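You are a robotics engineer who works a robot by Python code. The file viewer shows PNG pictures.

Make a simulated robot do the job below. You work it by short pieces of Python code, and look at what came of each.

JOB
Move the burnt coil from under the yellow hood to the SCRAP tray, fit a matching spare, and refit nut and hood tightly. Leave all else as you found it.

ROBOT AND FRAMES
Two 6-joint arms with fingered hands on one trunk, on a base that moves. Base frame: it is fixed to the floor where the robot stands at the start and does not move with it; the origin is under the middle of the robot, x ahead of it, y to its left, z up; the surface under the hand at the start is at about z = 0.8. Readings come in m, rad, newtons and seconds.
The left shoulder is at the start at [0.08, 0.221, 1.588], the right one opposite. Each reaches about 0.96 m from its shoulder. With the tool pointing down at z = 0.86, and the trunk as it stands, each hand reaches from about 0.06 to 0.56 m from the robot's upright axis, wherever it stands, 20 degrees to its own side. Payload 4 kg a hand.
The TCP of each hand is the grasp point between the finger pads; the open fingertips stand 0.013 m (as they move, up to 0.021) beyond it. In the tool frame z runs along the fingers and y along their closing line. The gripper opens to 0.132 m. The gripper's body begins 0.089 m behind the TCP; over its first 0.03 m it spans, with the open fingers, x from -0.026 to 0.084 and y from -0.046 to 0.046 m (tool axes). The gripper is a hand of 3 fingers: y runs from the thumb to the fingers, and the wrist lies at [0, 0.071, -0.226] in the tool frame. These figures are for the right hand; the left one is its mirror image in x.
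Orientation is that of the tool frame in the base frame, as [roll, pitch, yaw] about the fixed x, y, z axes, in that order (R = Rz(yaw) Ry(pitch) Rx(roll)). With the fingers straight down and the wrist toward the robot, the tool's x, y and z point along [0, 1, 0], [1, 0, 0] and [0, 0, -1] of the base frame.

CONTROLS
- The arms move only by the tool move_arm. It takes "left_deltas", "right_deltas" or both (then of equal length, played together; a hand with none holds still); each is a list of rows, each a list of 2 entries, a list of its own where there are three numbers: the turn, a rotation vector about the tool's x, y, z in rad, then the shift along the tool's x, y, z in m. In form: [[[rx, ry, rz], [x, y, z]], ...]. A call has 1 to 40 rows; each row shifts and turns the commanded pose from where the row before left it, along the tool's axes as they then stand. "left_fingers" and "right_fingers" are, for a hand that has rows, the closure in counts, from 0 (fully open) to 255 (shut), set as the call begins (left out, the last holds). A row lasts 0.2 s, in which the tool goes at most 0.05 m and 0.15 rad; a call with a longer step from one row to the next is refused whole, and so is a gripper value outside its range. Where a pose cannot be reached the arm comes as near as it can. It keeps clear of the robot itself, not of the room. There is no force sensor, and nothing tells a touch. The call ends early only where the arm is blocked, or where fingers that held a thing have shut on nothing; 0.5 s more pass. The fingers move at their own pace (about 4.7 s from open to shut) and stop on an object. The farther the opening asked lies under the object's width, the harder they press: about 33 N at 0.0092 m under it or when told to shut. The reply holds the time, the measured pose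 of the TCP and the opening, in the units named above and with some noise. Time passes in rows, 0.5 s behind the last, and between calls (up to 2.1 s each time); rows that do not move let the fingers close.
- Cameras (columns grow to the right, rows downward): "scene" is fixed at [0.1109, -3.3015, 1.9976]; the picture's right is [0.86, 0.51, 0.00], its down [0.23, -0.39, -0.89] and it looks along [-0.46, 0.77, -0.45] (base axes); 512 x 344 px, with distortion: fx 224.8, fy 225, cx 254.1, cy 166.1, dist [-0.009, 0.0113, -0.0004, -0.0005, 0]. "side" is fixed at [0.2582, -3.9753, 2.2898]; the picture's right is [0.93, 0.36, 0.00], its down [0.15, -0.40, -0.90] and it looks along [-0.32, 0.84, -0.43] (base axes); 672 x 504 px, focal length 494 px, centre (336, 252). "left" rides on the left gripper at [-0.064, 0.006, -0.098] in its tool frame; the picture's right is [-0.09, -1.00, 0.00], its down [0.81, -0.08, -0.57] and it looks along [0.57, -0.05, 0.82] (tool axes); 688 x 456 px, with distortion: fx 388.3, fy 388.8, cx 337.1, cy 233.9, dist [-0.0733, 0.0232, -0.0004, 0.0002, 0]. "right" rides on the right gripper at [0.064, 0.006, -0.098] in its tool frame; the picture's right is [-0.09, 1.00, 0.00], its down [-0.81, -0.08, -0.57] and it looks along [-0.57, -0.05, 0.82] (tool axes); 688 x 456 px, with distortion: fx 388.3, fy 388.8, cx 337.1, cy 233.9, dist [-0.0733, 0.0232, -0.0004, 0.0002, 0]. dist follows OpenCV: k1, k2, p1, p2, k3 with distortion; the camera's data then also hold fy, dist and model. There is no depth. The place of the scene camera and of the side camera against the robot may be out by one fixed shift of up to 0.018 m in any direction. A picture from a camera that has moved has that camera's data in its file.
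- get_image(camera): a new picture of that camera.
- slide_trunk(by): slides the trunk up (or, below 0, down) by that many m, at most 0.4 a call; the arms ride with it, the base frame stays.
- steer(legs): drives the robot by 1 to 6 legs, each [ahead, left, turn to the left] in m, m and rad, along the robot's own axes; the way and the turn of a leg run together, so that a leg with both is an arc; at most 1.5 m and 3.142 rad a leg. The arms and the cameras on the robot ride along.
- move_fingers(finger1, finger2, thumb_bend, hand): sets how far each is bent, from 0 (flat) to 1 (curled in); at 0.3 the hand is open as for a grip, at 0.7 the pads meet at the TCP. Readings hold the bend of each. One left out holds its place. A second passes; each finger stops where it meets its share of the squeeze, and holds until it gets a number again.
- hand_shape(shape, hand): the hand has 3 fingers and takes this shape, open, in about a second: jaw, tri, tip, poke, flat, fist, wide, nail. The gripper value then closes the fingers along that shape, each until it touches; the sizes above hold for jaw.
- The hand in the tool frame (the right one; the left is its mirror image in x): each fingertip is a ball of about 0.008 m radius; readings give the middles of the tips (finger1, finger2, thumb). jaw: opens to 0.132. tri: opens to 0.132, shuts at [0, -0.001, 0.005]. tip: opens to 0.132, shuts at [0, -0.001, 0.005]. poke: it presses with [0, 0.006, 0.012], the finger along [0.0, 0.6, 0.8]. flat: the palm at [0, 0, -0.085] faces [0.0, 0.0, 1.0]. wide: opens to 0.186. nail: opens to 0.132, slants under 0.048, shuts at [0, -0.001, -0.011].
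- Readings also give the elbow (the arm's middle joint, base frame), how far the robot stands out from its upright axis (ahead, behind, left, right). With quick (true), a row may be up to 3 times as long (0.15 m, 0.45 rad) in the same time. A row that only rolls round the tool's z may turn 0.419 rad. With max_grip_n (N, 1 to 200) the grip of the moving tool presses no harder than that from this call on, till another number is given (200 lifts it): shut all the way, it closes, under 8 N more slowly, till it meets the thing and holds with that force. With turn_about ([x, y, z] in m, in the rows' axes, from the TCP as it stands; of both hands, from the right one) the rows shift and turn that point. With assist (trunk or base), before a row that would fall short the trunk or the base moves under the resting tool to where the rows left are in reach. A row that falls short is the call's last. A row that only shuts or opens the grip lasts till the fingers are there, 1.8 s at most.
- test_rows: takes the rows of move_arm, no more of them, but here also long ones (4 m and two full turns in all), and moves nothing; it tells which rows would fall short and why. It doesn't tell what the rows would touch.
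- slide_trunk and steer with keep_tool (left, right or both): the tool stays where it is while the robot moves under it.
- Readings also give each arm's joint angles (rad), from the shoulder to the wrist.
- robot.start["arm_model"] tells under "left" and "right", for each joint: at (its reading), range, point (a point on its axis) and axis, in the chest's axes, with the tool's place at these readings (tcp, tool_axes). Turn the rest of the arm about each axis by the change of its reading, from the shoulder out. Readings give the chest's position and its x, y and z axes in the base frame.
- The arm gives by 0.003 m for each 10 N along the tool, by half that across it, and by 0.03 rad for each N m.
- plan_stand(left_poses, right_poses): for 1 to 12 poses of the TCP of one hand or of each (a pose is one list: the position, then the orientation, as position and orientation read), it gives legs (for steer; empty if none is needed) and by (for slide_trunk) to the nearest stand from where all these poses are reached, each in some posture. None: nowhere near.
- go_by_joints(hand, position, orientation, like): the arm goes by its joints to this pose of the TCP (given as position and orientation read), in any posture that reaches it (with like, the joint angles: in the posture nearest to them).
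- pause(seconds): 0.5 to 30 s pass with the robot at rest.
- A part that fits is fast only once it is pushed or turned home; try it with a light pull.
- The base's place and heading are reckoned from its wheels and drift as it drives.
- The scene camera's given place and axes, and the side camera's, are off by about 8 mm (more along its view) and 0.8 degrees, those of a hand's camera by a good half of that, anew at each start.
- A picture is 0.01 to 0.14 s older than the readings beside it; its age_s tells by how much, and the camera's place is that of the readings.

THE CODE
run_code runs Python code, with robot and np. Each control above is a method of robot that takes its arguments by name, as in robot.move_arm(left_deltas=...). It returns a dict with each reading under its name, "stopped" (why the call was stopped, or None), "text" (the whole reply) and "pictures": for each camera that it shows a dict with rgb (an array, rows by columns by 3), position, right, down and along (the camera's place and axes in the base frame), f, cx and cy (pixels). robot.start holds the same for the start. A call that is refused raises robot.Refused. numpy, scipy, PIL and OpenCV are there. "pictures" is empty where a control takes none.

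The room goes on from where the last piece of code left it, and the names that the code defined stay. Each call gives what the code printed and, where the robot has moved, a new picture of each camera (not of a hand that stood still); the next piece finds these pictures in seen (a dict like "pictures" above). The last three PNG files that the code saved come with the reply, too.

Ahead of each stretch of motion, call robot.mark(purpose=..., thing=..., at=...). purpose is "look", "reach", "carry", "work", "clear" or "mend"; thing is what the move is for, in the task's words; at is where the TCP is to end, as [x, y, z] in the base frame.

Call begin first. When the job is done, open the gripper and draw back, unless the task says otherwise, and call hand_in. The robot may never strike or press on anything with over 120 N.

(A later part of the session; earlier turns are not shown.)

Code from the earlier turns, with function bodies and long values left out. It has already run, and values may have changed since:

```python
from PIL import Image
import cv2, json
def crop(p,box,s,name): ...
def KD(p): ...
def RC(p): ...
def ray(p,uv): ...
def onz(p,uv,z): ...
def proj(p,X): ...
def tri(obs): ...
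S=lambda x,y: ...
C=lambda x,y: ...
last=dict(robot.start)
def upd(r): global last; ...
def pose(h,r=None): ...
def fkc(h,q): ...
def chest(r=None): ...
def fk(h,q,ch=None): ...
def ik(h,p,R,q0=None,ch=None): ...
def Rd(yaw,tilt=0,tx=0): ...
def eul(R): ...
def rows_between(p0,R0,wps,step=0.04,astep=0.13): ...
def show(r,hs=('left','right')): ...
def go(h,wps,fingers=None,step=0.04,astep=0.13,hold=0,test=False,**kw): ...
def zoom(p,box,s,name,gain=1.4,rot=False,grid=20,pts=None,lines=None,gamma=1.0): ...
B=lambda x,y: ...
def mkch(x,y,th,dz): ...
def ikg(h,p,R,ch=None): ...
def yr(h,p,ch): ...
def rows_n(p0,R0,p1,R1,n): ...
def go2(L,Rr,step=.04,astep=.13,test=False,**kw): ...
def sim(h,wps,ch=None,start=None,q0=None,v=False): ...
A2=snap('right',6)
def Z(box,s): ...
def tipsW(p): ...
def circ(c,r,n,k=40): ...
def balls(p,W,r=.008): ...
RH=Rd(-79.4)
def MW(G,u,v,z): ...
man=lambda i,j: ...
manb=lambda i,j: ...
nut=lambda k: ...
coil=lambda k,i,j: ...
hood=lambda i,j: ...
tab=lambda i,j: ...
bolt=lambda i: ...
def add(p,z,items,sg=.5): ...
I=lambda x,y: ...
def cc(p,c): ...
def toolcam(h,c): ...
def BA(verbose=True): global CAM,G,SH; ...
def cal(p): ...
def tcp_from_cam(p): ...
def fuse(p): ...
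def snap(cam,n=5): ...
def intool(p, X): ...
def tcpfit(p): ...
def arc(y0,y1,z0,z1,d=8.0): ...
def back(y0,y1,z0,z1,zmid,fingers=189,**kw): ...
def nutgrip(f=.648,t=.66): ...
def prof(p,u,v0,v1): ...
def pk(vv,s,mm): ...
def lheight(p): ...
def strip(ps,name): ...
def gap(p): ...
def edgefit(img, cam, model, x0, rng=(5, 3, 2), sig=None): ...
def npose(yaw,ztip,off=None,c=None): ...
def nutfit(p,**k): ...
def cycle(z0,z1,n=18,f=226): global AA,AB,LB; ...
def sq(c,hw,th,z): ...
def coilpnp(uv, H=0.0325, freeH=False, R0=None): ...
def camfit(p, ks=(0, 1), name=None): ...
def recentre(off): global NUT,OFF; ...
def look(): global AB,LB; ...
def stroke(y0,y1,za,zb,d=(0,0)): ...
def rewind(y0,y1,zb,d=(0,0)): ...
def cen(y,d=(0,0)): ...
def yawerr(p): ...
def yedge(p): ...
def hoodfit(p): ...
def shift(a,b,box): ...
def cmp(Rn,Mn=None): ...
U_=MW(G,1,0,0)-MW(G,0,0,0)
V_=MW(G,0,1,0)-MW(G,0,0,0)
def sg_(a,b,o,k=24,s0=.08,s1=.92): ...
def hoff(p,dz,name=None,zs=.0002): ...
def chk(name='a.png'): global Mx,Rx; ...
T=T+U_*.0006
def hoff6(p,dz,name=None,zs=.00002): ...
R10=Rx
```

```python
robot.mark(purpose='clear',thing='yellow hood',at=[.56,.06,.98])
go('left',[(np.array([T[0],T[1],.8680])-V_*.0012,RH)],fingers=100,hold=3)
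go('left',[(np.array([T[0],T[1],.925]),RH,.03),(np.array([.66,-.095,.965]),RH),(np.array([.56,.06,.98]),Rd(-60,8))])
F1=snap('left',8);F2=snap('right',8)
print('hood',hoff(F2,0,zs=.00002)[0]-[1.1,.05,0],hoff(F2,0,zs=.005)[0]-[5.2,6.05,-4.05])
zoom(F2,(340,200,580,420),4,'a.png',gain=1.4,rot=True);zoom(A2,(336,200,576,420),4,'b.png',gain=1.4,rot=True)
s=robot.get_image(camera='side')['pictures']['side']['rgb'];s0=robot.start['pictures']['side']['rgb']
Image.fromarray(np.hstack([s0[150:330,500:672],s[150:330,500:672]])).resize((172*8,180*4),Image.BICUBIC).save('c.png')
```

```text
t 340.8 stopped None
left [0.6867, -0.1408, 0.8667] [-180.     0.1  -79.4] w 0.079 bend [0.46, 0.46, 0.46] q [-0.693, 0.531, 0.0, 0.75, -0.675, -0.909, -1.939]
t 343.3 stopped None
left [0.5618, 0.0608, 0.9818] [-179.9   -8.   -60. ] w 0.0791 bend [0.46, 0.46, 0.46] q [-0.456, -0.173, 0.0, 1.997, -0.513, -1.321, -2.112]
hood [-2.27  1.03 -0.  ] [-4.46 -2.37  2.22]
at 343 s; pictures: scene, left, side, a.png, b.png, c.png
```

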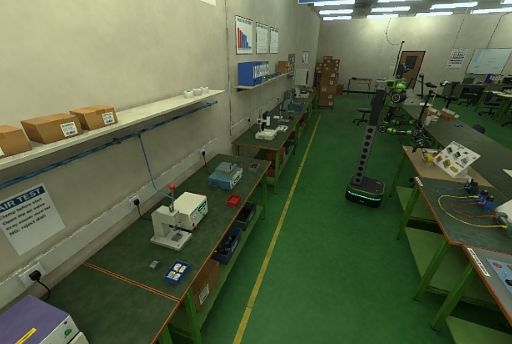

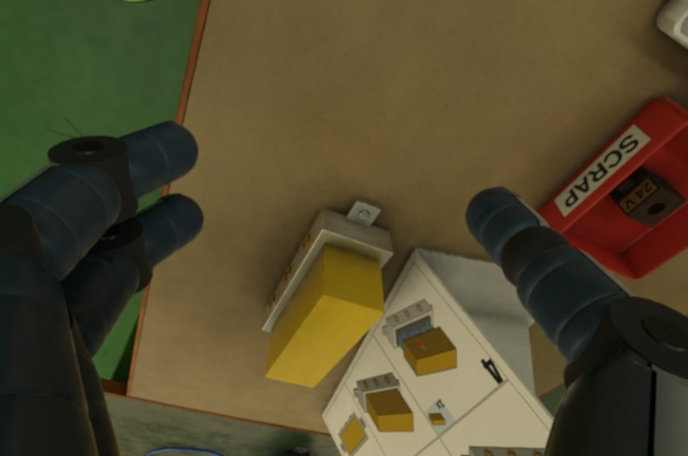

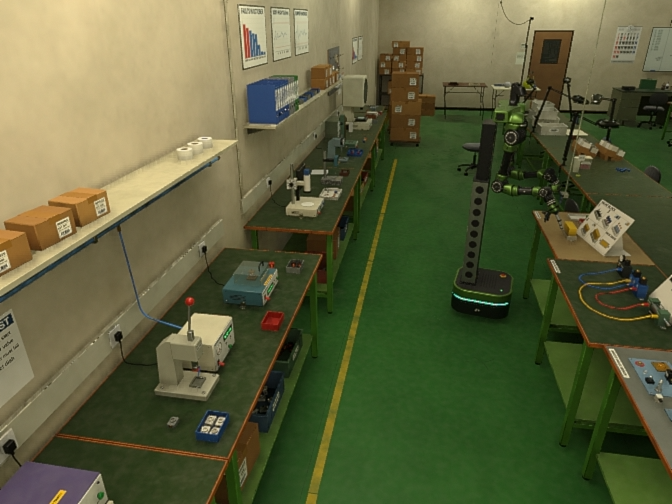

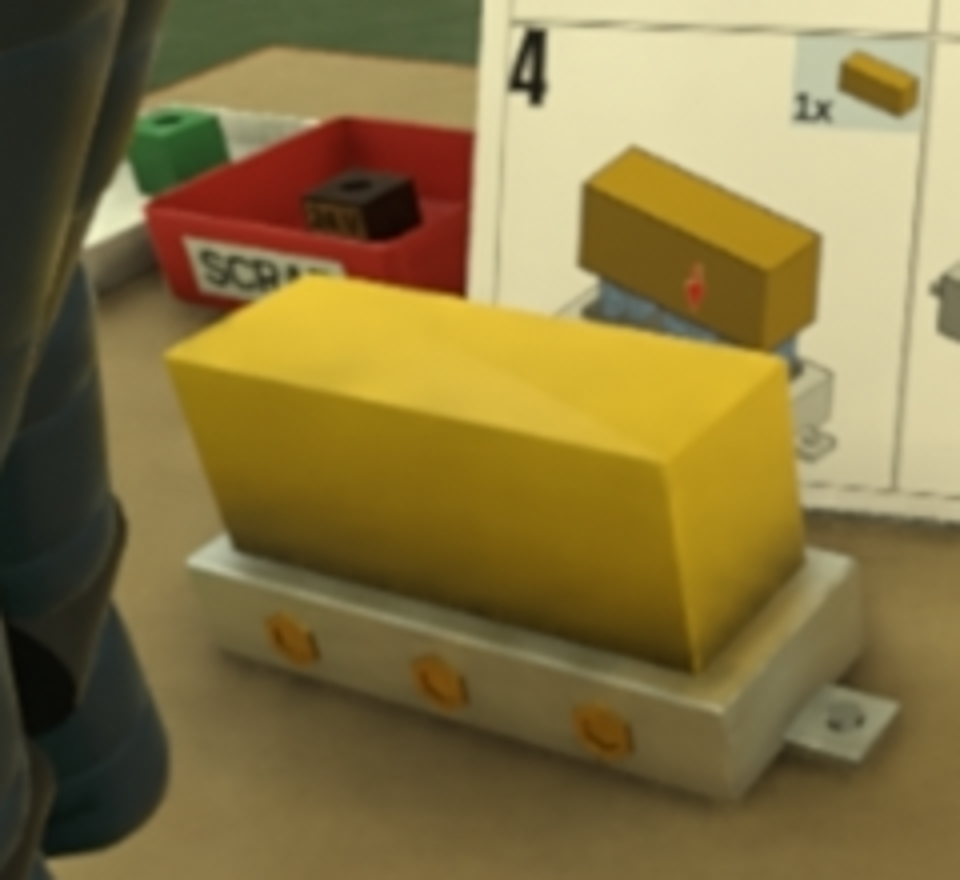

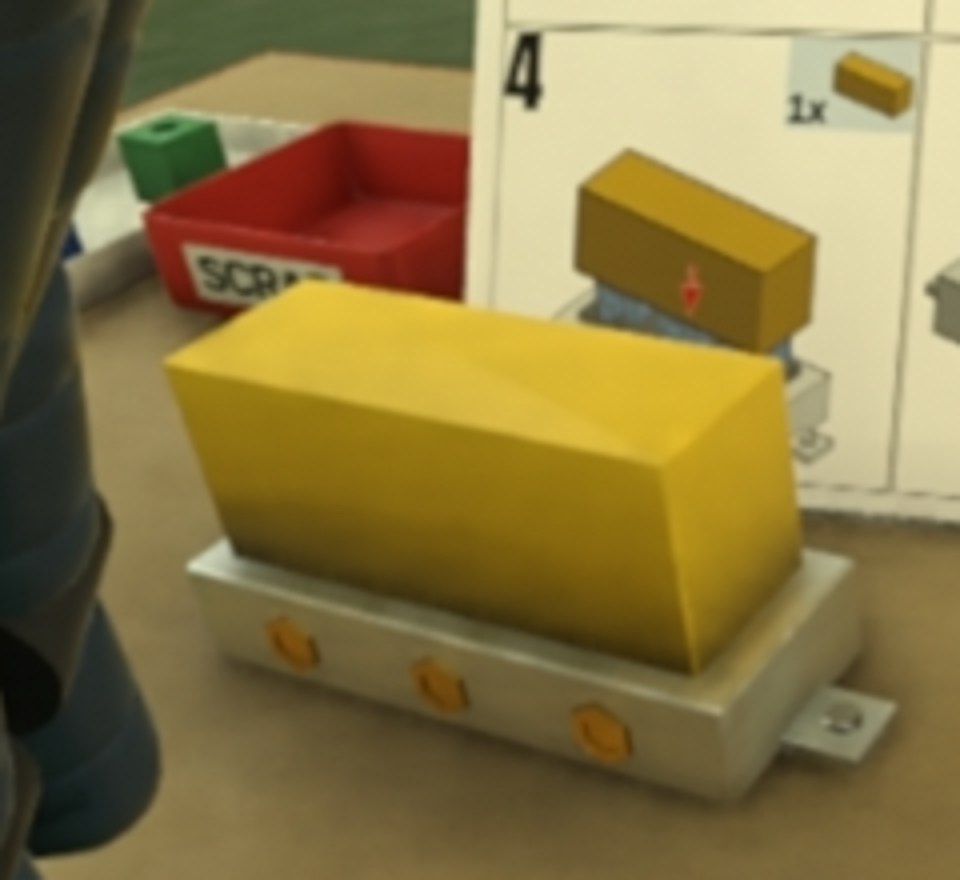

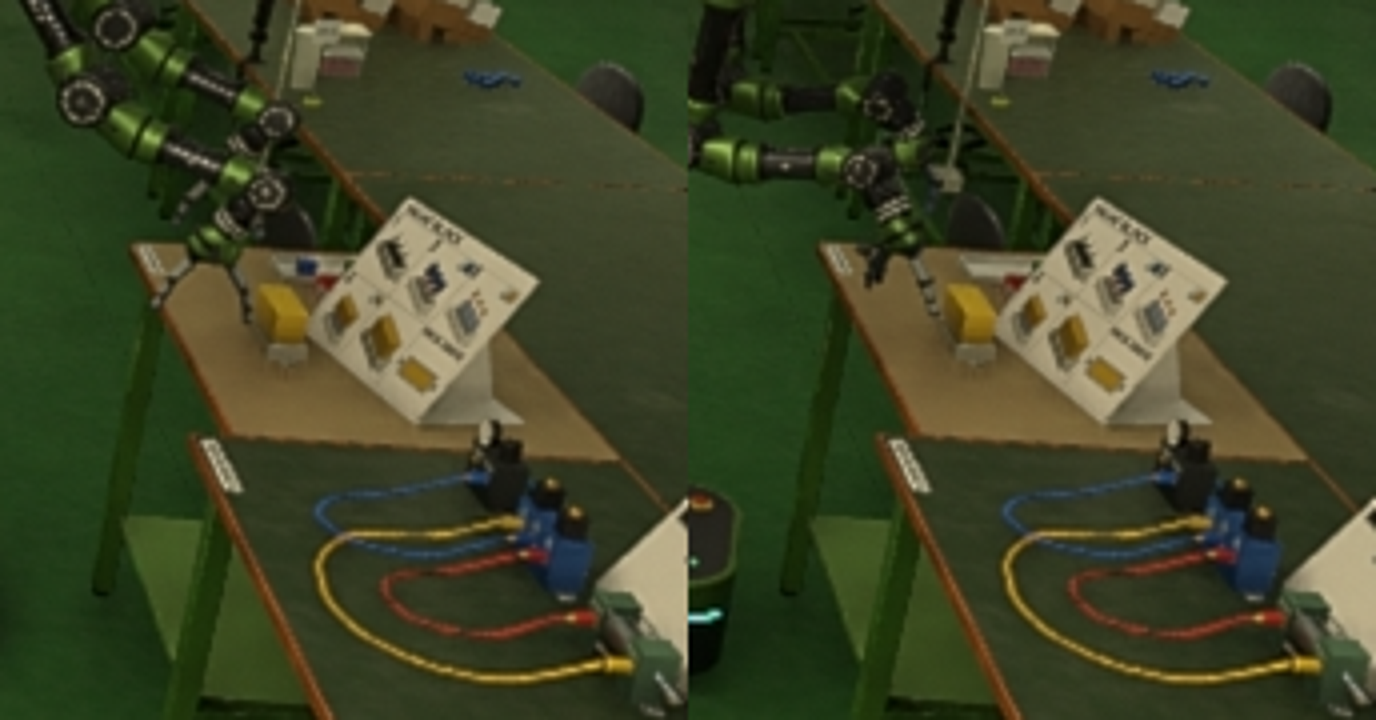

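```python
for n,b in dict(bolt=(350,222,392,255),port1=(412,222,440,248),port3=(490,248,520,270),blockfar=(516,268,534,282),hoodtopnear=(400,292,425,316),hoodtopback=(372,318,395,338),hoodtopfar=(515,318,540,338),hoodbottomnear=(392,246,416,266),hoodbottomfar=(500,272,526,295),card=(366,335,430,385)).items(): print(n,shift(A2,F2,b))
print('pull vs final',[ (n,shift(R10,F2,b)[0]) for n,b in dict(port=(420,222,524,250),hoodtop=(402,294,428,318),hoodback=(376,300,398,338),hoodnear=(390,246,424,275)).items()])
F3=dict(F2);F3['rgbf']=np.roll(F2['rgbf'],-3,axis=1);print(hoff(F3,0,zs=.00002)[0]-[1.1,.05,0],hoff(F3,0,zs=.005)[0]-[5.2,6.05,-4.05])
```

```text
bolt (array([3.69, 0.17]), 0.989)
port1 (array([4.11, 0.63]), 0.959)
port3 (array([4.18, 1.34]), 0.994)
blockfar (array([4.14, 1.26]), 0.993)
hoodtopnear (array([3.61, 0.83]), 0.996)
hoodtopback (array([2.98, 0.41]), 0.997)
hoodtopfar (array([3.93, 1.65]), 0.992)
hoodbottomnear (array([3.43, 0.45]), 0.994)
hoodbottomfar (array([4.01, 1.24]), 0.996)
card (array([2.87, 0.53]), 0.999)
pull vs final [('port', array([-1.25, -0.65])), ('hoodtop', array([-1.47, -1.17])), ('hoodback', array([-1.58, -0.58])), ('hoodnear', array([-2.06, -0.32]))]
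[-1.94  1.15 -0.  ] [-4.18 -2.24  2.22]
at 343 s; pictures: none, as the robot has not moved
```

```python
hoff(F2,0,zs=.005,name='a.png')
f=lambda p:cv2.GaussianBlur(p['rgbf'].astype(np.float32).mean(2),(0,0),.8)
mask=np.zeros((456,688),np.uint8);mask[215:400,330:540]=255
q=cal(A2);hp=proj(q,[MW(G,i*G['ha'],j*G['hb'],z) for i in(-1,1) for j in(-1,1) for z in(G['zm'],G['zh'])])
hm=np.zeros_like(mask);cv2.fillConvexPoly(hm,cv2.convexHull((hp+[3.5,.6]).astype(np.int32)),255);mask[cv2.dilate(hm,np.ones((9,9)))>0]=0;mask[345:400,455:540]=0
c,W=cv2.findTransformECC(f(A2),f(F2),np.array([[1,0,3.7],[0,1,.6]],np.float32),cv2.MOTION_AFFINE,(3,200,1e-7),mask,1)
Fw=cv2.warpAffine(F2['rgbf'].astype(np.float32),W,(688,456),flags=cv2.INTER_CUBIC|cv2.WARP_INVERSE_MAP)
F4=dict(A2);F4['rgbf']=Fw
for n,b in dict(hoodtopnear=(400,292,425,316),hoodtopback=(372,318,395,338),hoodtopfar=(515,318,540,338),hoodbottomnear=(392,246,416,266),hoodbottomfar=(500,272,526,295)).items(): print(n,shift(A2,F4,b))
zoom({'rgb':np.clip(128+3*(Fw*A2['rgbf'][215:345,340:530].mean()/Fw[215:345,340:530].mean()-A2['rgbf']),0,255)},(345,210,555,380),5,'b.png',gain=1)
```

```text
hoodtopnear (array([0.36, 0.39]), 0.996)
hoodtopback (array([-0.06,  0.1 ]), 0.997)
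hoodtopfar (array([0.85, 0.65]), 0.992)
hoodbottomnear (array([-0.  ,  0.13]), 0.994)
hoodbottomfar (array([0.65, 0.43]), 0.995)
at 343 s; pictures: a.png, b.png
```

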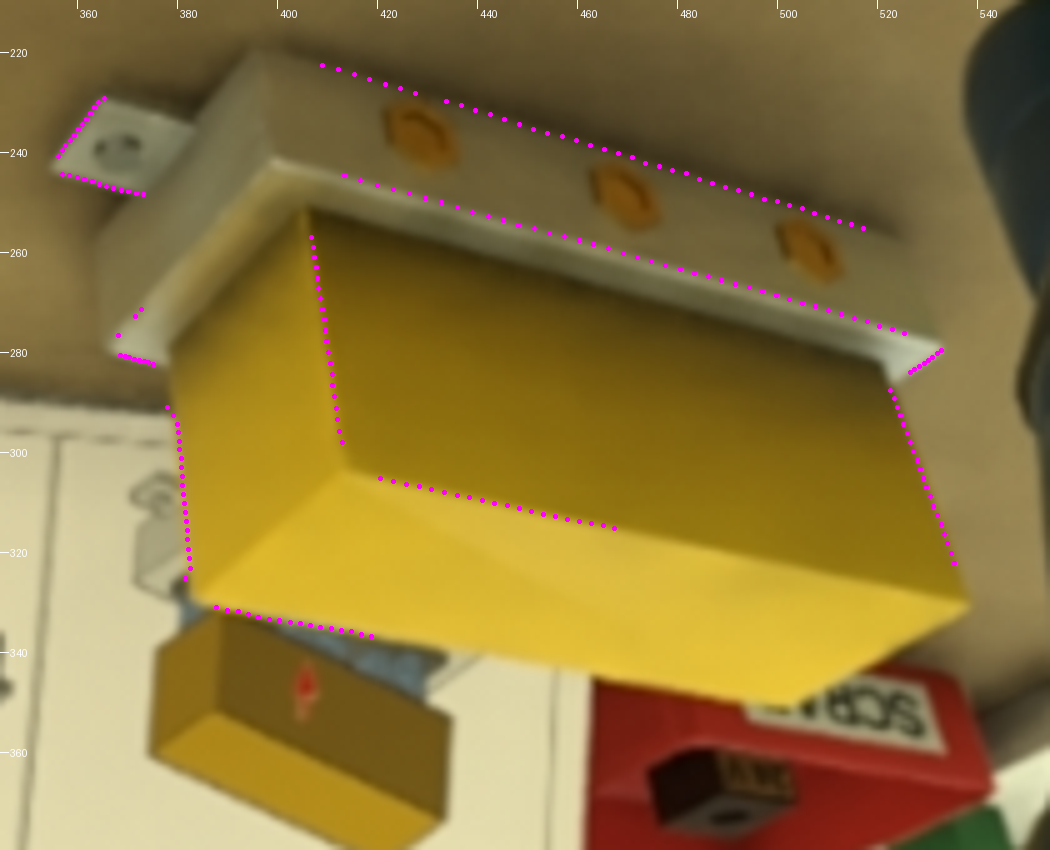

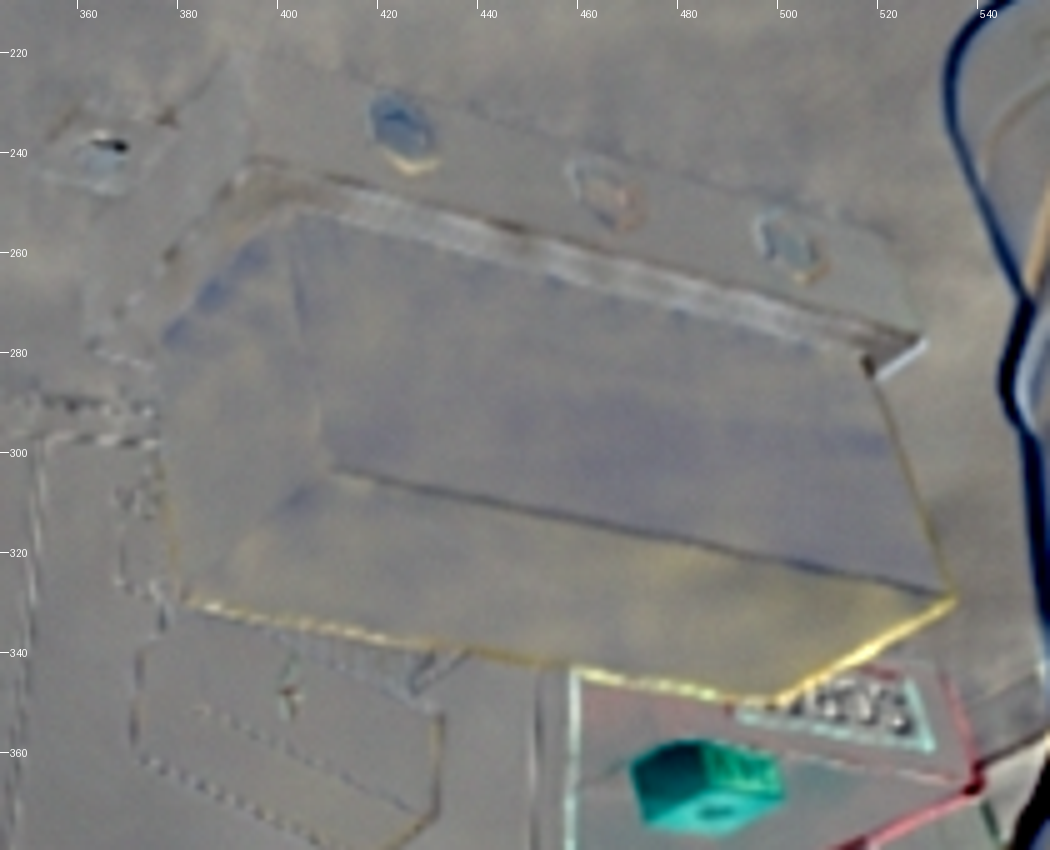

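Request:
hand_in()

```text
Handed in.
```

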